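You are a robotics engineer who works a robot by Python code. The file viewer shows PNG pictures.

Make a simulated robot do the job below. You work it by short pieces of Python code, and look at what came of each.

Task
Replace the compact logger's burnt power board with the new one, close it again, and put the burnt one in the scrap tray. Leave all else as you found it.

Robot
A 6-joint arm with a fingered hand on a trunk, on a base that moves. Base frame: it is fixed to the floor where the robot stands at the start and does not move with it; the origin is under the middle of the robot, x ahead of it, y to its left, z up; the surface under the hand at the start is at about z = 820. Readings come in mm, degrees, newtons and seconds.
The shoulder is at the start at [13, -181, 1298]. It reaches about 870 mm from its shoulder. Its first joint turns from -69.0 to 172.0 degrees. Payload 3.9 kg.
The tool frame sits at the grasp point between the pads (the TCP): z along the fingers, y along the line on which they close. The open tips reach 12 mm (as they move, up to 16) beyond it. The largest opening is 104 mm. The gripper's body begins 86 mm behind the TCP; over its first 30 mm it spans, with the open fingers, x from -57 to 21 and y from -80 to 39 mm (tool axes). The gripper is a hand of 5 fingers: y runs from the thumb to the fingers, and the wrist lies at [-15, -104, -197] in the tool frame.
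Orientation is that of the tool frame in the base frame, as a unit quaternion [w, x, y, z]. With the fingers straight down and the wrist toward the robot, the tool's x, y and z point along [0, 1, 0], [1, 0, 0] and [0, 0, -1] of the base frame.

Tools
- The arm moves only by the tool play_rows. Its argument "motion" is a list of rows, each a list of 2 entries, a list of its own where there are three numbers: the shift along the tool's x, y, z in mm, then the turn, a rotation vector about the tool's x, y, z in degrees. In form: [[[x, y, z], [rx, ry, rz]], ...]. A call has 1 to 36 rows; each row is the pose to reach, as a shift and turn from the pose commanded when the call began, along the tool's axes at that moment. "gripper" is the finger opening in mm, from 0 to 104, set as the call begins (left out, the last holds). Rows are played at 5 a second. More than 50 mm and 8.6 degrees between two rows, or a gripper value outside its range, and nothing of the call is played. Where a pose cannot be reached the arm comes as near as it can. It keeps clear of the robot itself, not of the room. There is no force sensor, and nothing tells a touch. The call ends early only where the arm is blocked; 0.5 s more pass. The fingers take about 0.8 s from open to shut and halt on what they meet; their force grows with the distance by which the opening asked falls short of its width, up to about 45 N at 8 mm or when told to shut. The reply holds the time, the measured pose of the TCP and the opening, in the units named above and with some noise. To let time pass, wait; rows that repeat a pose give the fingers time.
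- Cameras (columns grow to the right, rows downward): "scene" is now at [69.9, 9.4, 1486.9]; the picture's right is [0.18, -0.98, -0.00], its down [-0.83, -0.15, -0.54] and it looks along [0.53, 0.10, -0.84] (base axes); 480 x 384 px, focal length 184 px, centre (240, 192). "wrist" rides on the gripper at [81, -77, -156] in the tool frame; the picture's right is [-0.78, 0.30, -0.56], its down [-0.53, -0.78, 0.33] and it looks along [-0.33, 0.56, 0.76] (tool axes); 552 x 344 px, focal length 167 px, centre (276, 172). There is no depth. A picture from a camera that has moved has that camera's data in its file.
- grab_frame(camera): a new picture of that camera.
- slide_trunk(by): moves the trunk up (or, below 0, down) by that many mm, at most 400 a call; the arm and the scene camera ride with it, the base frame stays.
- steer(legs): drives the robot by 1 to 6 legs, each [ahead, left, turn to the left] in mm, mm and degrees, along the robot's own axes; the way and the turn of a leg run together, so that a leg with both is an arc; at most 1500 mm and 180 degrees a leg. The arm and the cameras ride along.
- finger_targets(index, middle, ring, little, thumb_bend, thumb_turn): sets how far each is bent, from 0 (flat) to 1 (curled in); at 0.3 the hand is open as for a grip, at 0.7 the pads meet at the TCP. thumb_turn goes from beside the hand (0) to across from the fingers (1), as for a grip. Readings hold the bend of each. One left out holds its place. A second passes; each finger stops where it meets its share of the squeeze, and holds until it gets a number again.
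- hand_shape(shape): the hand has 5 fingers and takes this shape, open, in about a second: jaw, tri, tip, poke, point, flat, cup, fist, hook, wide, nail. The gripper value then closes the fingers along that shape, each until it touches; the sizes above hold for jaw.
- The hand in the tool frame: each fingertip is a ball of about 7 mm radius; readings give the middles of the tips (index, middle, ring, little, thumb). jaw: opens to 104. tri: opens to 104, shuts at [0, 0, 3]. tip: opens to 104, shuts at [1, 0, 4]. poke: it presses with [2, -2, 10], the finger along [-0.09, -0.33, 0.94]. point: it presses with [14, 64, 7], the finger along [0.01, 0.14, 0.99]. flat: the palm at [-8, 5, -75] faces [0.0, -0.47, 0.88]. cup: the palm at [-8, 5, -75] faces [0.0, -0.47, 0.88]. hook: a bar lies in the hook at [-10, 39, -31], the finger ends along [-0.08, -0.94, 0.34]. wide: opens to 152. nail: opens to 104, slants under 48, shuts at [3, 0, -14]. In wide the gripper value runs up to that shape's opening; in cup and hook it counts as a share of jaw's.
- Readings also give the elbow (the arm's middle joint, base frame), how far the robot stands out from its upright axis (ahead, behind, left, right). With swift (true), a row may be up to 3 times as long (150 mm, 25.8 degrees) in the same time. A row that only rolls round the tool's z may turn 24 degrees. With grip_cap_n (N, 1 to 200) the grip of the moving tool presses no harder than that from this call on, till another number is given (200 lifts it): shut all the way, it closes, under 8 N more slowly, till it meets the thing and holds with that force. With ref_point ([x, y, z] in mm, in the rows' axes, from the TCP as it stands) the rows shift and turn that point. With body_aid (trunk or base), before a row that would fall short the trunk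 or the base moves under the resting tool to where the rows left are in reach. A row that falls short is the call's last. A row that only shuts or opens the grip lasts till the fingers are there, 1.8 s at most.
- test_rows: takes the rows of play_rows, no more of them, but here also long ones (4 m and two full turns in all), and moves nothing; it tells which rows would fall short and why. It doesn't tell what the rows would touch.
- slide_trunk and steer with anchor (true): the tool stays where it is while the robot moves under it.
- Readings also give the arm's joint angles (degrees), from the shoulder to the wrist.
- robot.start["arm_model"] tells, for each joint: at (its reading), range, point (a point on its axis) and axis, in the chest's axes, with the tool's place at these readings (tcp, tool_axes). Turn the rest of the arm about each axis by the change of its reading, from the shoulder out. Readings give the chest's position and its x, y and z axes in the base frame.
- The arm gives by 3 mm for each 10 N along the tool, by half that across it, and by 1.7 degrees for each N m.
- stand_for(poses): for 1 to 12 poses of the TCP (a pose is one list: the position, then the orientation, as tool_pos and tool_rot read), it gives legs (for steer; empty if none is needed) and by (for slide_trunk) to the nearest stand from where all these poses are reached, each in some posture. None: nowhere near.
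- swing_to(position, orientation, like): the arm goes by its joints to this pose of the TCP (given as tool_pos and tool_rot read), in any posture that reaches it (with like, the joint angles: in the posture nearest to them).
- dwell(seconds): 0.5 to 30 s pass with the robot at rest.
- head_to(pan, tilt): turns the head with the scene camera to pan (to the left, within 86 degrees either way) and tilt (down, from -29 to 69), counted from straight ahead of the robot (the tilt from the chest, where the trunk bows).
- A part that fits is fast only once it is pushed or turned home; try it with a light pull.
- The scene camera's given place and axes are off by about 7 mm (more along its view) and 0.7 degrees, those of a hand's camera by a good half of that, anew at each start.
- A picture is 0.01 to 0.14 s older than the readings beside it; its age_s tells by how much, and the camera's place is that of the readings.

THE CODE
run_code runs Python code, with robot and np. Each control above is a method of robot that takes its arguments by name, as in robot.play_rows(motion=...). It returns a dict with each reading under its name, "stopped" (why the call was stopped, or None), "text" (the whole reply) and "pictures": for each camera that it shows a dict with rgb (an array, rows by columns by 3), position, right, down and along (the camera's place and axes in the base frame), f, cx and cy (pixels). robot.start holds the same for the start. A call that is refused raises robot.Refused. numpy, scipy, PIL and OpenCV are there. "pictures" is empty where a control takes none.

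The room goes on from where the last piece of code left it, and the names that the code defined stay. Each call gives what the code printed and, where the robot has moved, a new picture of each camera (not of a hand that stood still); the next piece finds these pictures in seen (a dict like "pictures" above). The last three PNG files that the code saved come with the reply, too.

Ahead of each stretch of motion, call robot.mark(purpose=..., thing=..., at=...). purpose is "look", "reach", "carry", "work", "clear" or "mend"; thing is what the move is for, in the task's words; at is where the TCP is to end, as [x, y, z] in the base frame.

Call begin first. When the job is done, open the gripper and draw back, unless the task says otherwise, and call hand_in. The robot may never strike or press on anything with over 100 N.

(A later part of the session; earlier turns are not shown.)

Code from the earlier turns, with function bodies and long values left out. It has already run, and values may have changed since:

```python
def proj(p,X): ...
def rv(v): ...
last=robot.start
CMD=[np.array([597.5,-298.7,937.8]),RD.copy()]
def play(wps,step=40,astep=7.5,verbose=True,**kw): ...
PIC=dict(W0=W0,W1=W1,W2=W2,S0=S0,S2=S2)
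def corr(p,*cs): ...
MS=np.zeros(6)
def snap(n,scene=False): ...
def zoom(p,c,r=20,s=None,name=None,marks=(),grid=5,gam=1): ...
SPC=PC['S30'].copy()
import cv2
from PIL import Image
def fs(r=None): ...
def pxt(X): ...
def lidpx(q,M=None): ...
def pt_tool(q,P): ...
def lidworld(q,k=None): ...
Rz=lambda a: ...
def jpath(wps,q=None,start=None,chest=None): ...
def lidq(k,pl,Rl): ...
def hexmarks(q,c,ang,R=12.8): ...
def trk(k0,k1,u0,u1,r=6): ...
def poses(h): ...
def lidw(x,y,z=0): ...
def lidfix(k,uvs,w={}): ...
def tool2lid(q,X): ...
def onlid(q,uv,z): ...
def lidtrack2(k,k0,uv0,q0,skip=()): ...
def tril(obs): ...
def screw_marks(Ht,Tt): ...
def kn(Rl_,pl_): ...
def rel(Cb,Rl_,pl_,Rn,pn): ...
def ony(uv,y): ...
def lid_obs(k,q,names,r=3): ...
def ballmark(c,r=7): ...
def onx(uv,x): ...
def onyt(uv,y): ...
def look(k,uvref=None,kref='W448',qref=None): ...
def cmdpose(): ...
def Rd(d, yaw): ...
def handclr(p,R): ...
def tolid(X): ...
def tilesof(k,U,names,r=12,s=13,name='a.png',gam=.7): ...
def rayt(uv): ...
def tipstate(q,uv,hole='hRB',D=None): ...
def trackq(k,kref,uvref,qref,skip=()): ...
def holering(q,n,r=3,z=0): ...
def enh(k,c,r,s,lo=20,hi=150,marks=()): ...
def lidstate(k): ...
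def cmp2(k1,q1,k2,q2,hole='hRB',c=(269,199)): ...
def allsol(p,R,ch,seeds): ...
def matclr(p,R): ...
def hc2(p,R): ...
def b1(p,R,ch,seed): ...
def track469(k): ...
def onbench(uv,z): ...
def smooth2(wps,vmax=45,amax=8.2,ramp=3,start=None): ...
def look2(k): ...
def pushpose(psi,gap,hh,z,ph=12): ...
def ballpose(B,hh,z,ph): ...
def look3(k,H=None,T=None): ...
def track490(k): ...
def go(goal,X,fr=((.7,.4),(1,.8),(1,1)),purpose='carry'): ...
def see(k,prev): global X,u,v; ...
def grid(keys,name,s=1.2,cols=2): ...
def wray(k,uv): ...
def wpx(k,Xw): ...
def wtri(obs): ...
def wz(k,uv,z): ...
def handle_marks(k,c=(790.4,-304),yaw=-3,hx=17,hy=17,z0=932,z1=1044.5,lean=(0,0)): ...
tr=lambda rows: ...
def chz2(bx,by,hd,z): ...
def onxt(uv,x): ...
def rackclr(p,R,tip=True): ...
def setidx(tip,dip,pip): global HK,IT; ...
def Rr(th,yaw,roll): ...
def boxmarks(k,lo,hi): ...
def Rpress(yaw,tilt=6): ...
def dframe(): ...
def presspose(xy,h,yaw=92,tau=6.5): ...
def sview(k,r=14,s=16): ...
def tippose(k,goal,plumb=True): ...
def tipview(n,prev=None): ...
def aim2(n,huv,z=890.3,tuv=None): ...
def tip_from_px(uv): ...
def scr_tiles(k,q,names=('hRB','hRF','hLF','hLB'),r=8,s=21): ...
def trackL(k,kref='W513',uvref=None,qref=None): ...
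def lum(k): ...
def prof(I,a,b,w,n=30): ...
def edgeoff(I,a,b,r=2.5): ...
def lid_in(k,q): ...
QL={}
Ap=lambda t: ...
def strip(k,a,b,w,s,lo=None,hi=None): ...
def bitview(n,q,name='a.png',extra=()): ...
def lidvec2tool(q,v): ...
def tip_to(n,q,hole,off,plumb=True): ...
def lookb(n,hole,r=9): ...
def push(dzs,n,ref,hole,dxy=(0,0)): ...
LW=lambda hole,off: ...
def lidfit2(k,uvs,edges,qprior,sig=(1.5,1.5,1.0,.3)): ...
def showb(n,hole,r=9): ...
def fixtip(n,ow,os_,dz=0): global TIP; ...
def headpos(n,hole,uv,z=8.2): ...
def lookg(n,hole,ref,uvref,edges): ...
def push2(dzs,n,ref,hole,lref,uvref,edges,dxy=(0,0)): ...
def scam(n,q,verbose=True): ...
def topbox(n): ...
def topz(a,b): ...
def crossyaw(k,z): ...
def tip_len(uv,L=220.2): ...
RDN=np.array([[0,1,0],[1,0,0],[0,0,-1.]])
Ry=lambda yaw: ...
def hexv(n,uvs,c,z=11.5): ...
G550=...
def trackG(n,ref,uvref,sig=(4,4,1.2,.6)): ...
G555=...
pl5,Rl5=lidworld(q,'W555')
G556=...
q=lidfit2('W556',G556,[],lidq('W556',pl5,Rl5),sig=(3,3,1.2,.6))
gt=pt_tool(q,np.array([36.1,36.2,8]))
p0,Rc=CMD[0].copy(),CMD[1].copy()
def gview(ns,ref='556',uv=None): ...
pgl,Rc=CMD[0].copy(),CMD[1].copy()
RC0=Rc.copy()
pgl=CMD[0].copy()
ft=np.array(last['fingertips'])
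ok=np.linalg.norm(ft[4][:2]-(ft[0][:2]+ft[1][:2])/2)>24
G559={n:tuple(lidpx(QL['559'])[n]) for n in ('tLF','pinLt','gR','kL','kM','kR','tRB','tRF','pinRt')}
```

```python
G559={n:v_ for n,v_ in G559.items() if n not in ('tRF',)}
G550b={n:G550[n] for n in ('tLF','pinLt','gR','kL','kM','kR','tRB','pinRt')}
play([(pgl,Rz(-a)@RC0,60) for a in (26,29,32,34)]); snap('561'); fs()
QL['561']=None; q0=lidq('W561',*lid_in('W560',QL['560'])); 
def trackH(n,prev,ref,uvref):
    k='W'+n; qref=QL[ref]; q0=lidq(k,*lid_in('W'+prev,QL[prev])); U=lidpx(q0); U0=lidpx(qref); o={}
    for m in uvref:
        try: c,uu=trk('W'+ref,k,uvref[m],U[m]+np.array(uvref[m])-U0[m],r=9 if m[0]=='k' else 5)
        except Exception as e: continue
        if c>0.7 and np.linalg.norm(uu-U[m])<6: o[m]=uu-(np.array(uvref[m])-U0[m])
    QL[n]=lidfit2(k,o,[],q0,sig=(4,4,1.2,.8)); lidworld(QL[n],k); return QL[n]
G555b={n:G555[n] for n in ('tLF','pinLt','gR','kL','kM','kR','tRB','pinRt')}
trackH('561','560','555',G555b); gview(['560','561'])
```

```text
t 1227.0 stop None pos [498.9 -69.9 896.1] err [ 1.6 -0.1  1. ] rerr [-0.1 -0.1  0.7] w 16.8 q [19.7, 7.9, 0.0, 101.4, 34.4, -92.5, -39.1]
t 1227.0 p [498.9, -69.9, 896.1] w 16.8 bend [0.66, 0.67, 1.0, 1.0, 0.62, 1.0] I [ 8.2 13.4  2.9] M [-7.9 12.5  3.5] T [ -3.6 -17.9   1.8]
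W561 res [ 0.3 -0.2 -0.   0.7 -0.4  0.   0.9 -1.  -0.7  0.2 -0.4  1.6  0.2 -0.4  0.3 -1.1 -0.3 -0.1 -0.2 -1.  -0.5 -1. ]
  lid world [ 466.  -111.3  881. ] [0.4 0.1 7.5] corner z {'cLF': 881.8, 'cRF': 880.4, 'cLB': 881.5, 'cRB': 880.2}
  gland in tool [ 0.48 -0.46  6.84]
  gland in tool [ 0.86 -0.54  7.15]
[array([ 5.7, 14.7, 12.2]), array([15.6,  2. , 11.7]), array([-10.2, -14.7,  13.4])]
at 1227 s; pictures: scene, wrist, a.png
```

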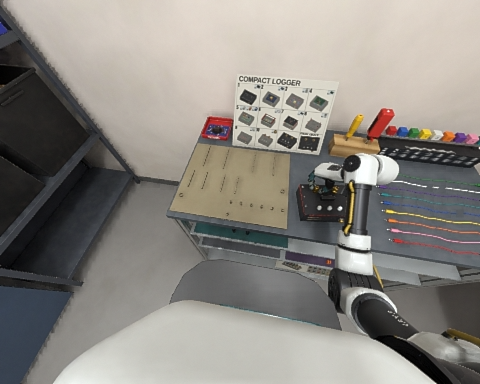

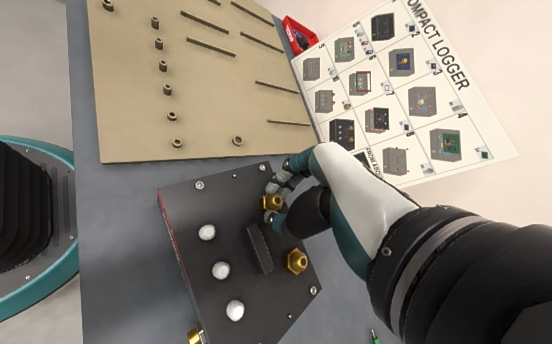

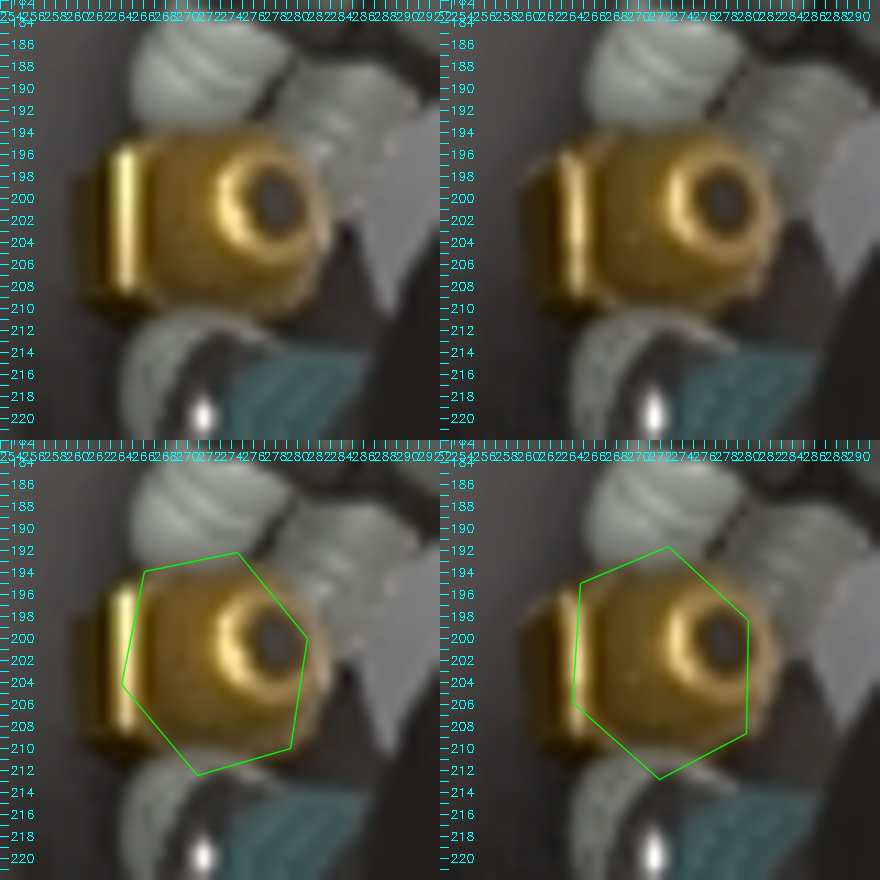

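```python
play([(pgl,Rz(-a)@RC0,60) for a in (36,39,41,42)]); snap('562'); fs(); trackH('562','561','555',G555b); gview(['561','562'])
```

```text
t 1228.1 stop None pos [498.9 -70.2 896. ] err [ 1.6 -0.4  0.9] rerr [-0.2 -0.3  0.6] w 16.2 q [17.8, 6.1, 0.0, 103.6, 28.7, -89.9, -32.9]
t 1228.1 p [498.9, -70.2, 896.0] w 16.2 bend [0.66, 0.67, 1.0, 1.0, 0.62, 1.0] I [ 8.2 13.4  2.9] M [-9.7 12.2  2.6] T [ -3.6 -17.9   1.8]
W562 res [ 0.4  0.3  0.3  0.2 -0.1 -0.   0.1 -0.6 -0.8 -0.4  0.   1.5  0.1 -0.5 -0.  -0.6  0.3 -0.1 -0.  -0.4 -0.2  0.3]
  lid world [ 468.  -111.5  880.9] [ 0.3 -0.2  7.7] corner z {'cLF': 881.1, 'cRF': 880.3, 'cLB': 881.5, 'cRB': 880.8}
  gland in tool [ 0.86 -0.54  7.15]
  gland in tool [ 0.96 -0.49  7.2 ]
[array([ 7.7, 13.7, 12.2]), array([16.4, -2. , 12.7]), array([-12.1, -13.3,  13.5])]
at 1228 s; pictures: scene, wrist, a.png
```

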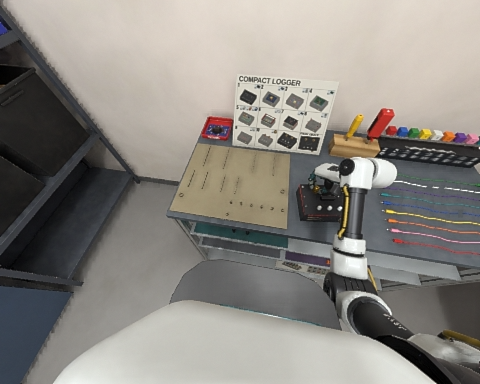

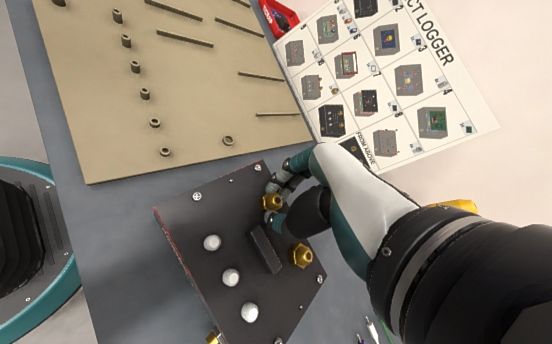

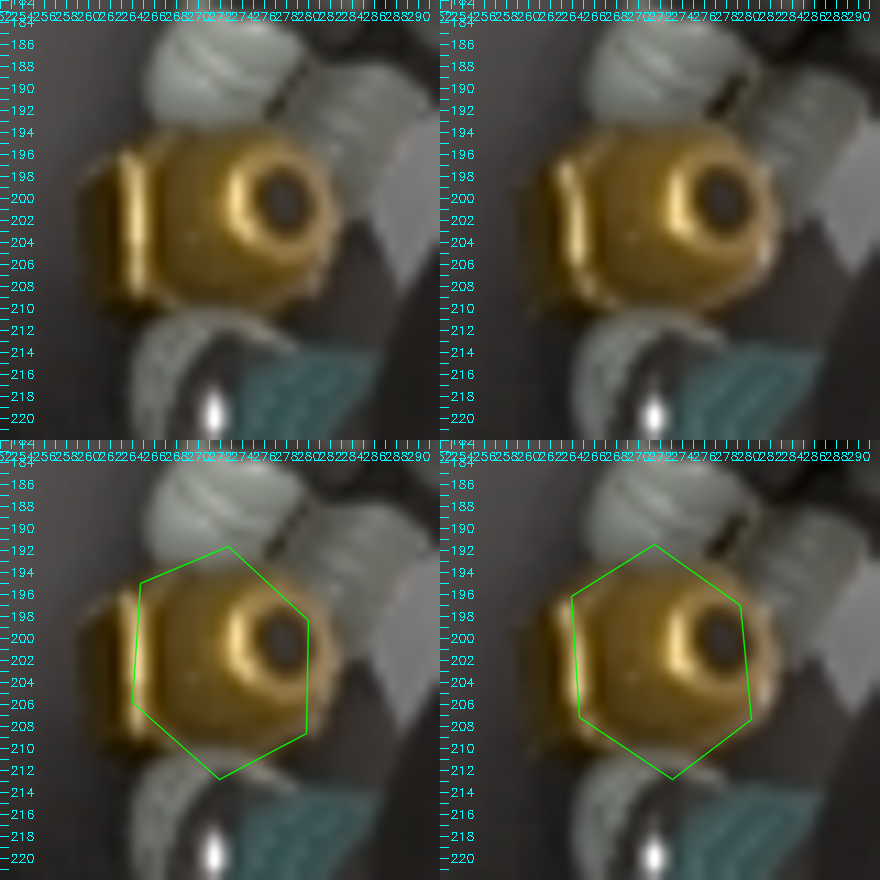

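```python
play([(pgl,Rz(-a)@RC0,60) for a in (42,44,46,48,50)],gripper=0,grip_cap_n=22); snap('563'); fs(); trackH('563','562','555',G555b); gview(['562','563'])
```

```text
t 1229.4 stop None pos [499.6 -70.3 895.6] err [ 2.3 -0.5  0.5] rerr [-0.5 -0.5  0.5] w 13.1 q [16.4, 3.6, 0.0, 105.2, 21.7, -87.8, -26.9]
t 1229.4 p [499.6, -70.3, 895.6] w 13.1 bend [0.66, 0.67, 1.0, 1.0, 0.62, 1.0] I [ 9.4 11.9  3.9] M [-9.2 10.8  5.3] T [ -4.2 -17.8   1.6]
W563 res [ 0.6  0.8  1.6  0.6 -0.6 -0.7 -0.2 -1.7 -1.1  0.2 -0.5  2.7  0.4 -1.1  0.3 -1.2 -0.1  0.1  0.3  0.1 -0.1  0.2]
  lid world [ 467.1 -111.3  881.4] [ 0.4 -0.2  7.8] corner z {'cLF': 881.6, 'cRF': 880.6, 'cLB': 882.2, 'cRB': 881.2}
  gland in tool [ 0.96 -0.49  7.2 ]
  gland in tool [ 1.23 -0.79  7.05]
[array([ 8.1, 12.8, 10.9]), array([14.9, -4.6,  9.8]), array([-13.2, -12. ,  13.6])]
at 1229 s; pictures: scene, wrist, a.png
```

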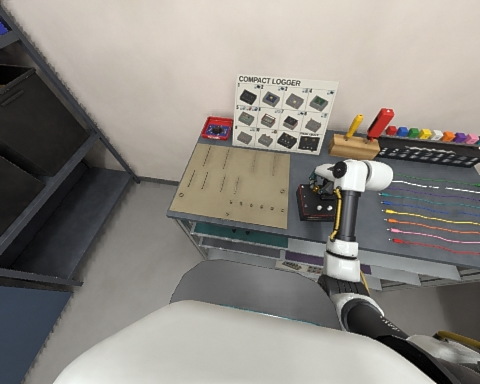

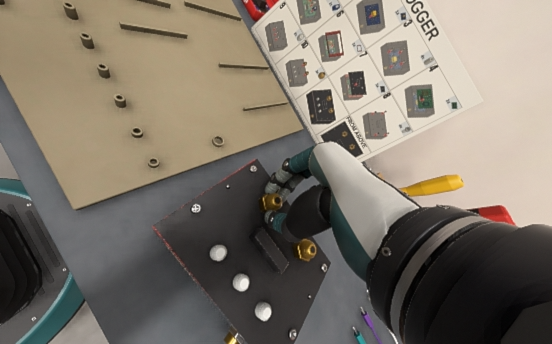

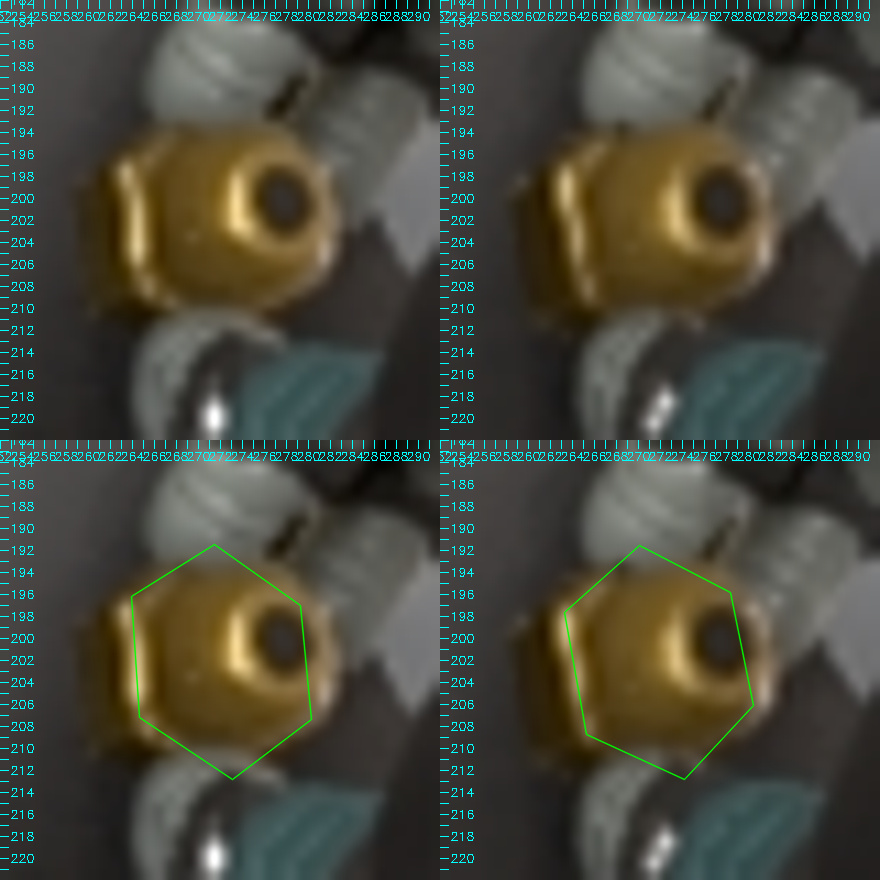

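```python
p0,Rc=CMD[0].copy(),CMD[1].copy()
robot.mark(purpose='clear', thing='left cable gland', at=(p0+[0,0,40]).round(1).tolist())
play([(p0+np.array(d),Rc,60) for d in ((.8,0,.3),(.8,0,.5),(.8,0,1),(.8,0,6),(.8,0,18),(.8,0,32),(.8,0,40))],gripper=32,grip_cap_n=22); snap('564',True); fs()
q=trackH('564','563','550',G550b)
cL=pxt(pt_tool(q,(36.1,36.2,11)))[0]; cR=pxt(pt_tool(q,(36.1,-36.2,11)))[0]
ims=[zoom('W564',c,(15,15),s=16,gam=.8,grid=1,marks=m) for c,m in ((cL,()),(cL,hexmarks(q,(36.1,36.2),0)),(cR,()),(cR,hexmarks(q,(36.1,-36.2),0)))]
Image.fromarray(np.vstack([np.hstack(ims[:2]),np.hstack(ims[2:])])).save('a.png')
```

```text
t 1231.8 stop None pos [498.4 -69.  936.8] err [0.3 0.8 1.7] rerr [-0.4 -0.2 -0.1] w 32.6 q [19.1, 3.7, 0.0, 109.3, 21.8, -94.3, -23.9]
t 1231.8 p [498.4, -69.0, 936.8] w 32.6 bend [0.58, 0.58, 0.95, 0.96, 0.58, 1.0] I [ 9.3 23.2  3.7] M [-9.5 23.1  3.4] T [  0.6 -24.2   3.2]
W564 res [ 2.2 -0.3 -0.7 -0.2 -0.7 -0.  -1.   0.  -0.5  0.3 -0.3  1.2  0.4 -0.4  0.7 -0.9 -0.2 -0.1 -0.2  0.6 -0.2  0.4]
  lid world [ 466.1 -111.9  881. ] [ 0.9 -0.1  8.2] corner z {'cLF': 882.2, 'cRF': 879.5, 'cLB': 882.5, 'cRB': 879.9}
at 1232 s; pictures: scene, wrist, a.png
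```

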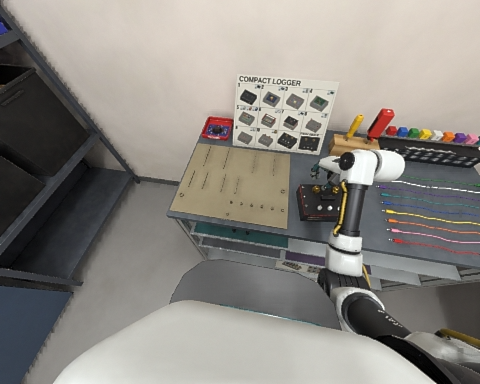

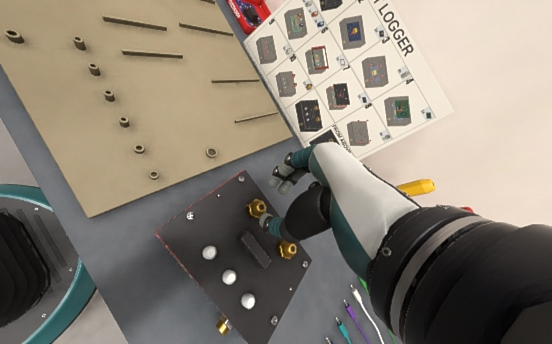

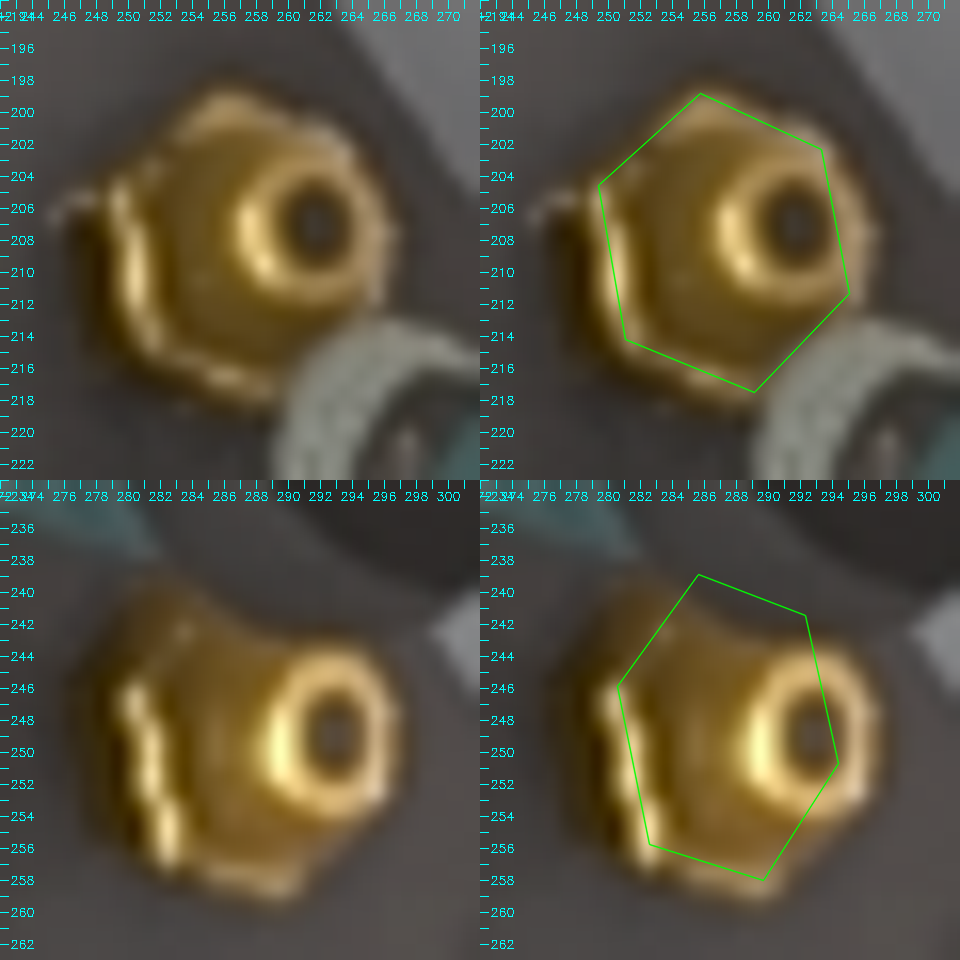

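```python
p0,Rc=CMD[0].copy(),CMD[1].copy(); PE=np.array([560,-370,1060.]); RE=Rz(15)@RDN@rv([-12,0,0])
wp=[(p0+[5,-20,55],Rc),(PE,RE)]
print(jpath(wp)[-1]); rows=smooth2(wp); t=tr(rows); print(len(rows),t[:60])
if t.startswith('every'):
    robot.mark(purpose='clear', thing='logger', at=PE.tolist())
    play(rows,astep=8.55,gripper=104,grip_cap_n=200); snap('565',True); fs()
    Image.fromarray(np.vstack([zoom('S3',(330,175),(150,85),s=4,gam=.8,grid=0),zoom('S565',(325,170),(150,85),s=4,gam=.8,grid=0)])).save('a.png')
```

```text
(np.float64(0.0), [32, 50, 83, 64, -71, -19], (275, 'bench', 0))
11 every row is in reach
fingertips at the last pose, as now be
t 1234.4 stop None pos [ 558.6 -370.2 1061.6] err [-1.4 -0.2  1.6] rerr [ 0.1 -0.1 -0.1] w 97.4 q [31.2, 50.8, 0.0, 85.3, 63.8, -70.6, -17.8]
t 1234.4 p [558.6, -370.2, 1061.6] w 97.4 bend [0.3, 0.3, 0.95, 0.96, 0.35, 0.97] I [ 9.5 57.8  2.8] M [-8.9 59.3  4.1] T [ -0.2 -59.5   0.7]
at 1235 s; pictures: scene, wrist, a.png
```

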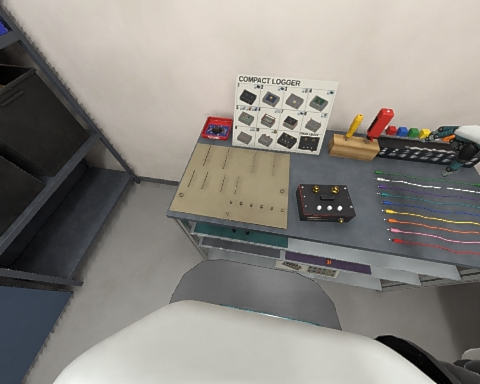

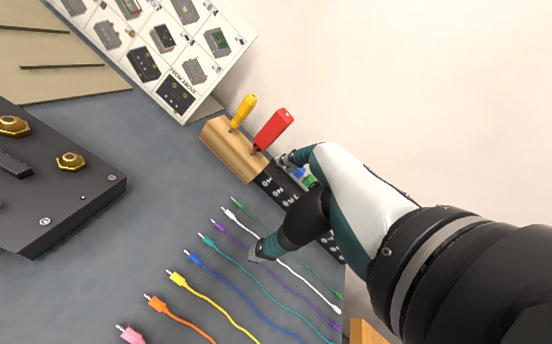

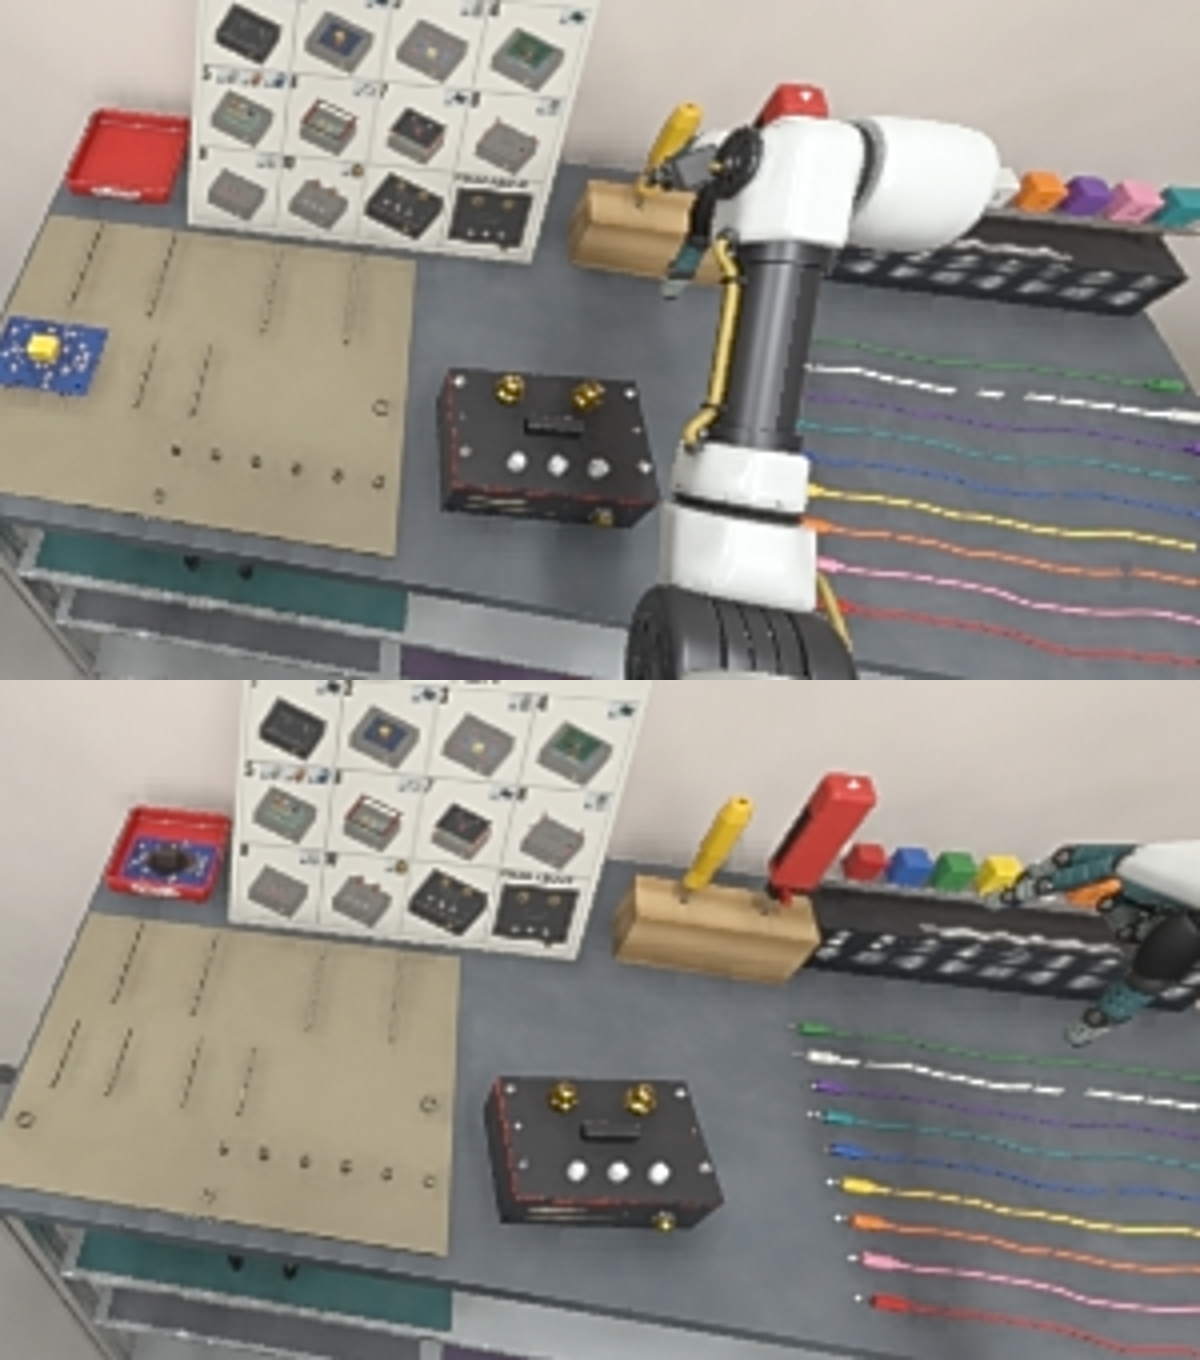

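```python
for k in PIC:
    if k[0]=='S' and k!='Savg' and k[1:4].isdigit() and 196<=int(k[1:4])<=400: print(k,end=' ')
ims=[]
for k in ('S214','S218','S219','S220','S224','S236','S364','S368','S372s','S378','S379','S380'):
    cs=corr(PIC[k],MS,SPC); im=zoom(k,proj(cs,np.array([476,-112,870.])),(34,26),s=5,gam=.7,grid=0); cv2.putText(im,k,(5,20),0,.7,(0,255,0),2); ims.append(im)
Image.fromarray(np.vstack([np.hstack(ims[i:i+4]) for i in (0,4,8)])).save('a.png')
Image.fromarray(np.hstack([zoom('W565',(255,140),(36,36),s=8,gam=.8),zoom('S565',(217,128),(18,18),s=16,gam=.8)])).save('b.png')
```

```text
S196 S202 S208 S214 S218 S219 S220 S224 S236 S240 S241 S259 S265 S271 S272 S276 S278 S300 S301 S302 S330 S335 S336 S339 S364 S368 S372s S378 S379 S380 S384s S385 S388 S392 S396 S400
at 1235 s; pictures: a.png, b.png
```

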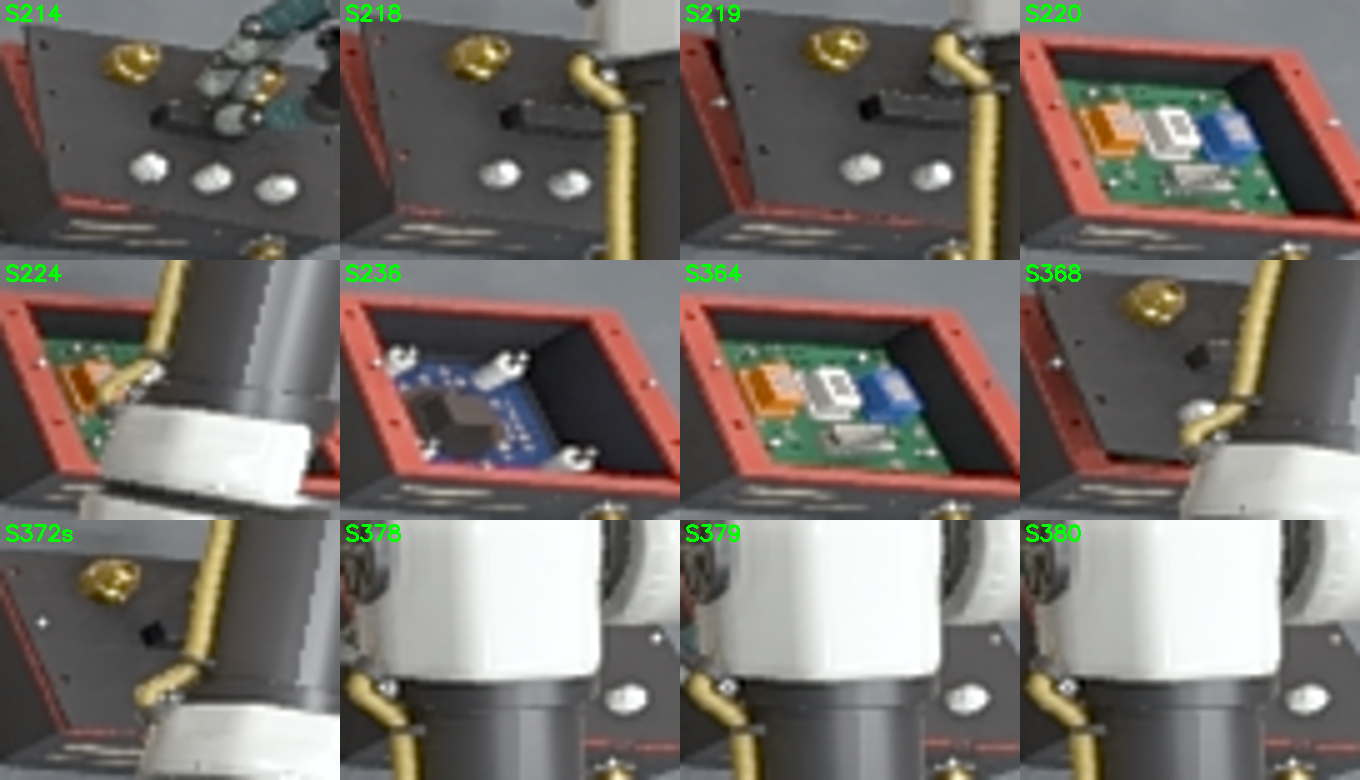

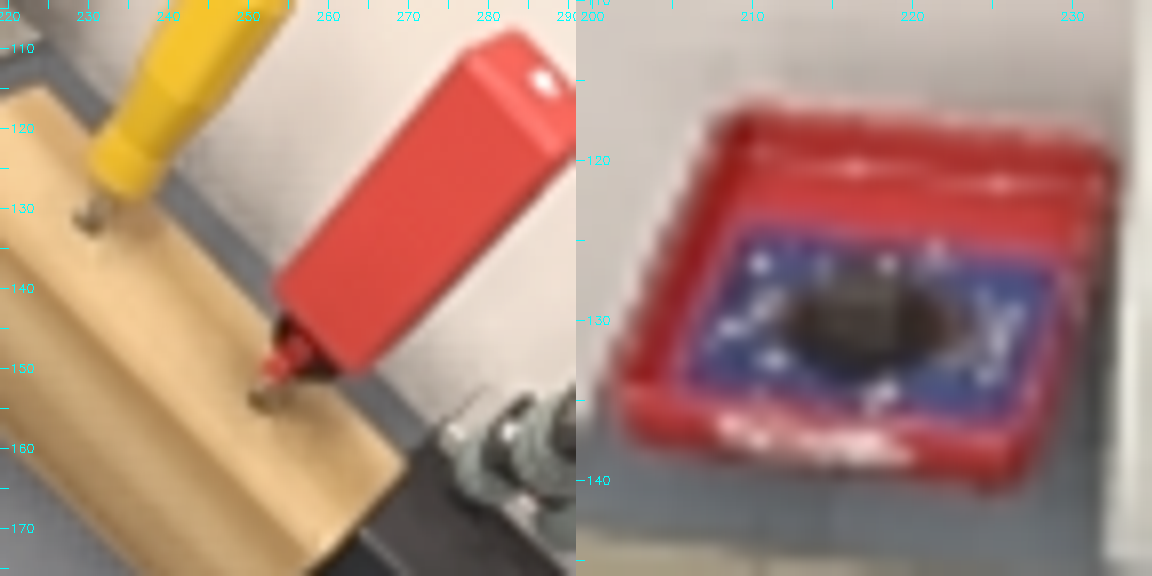

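Request:
hand_in()

```text
Handed in.
```

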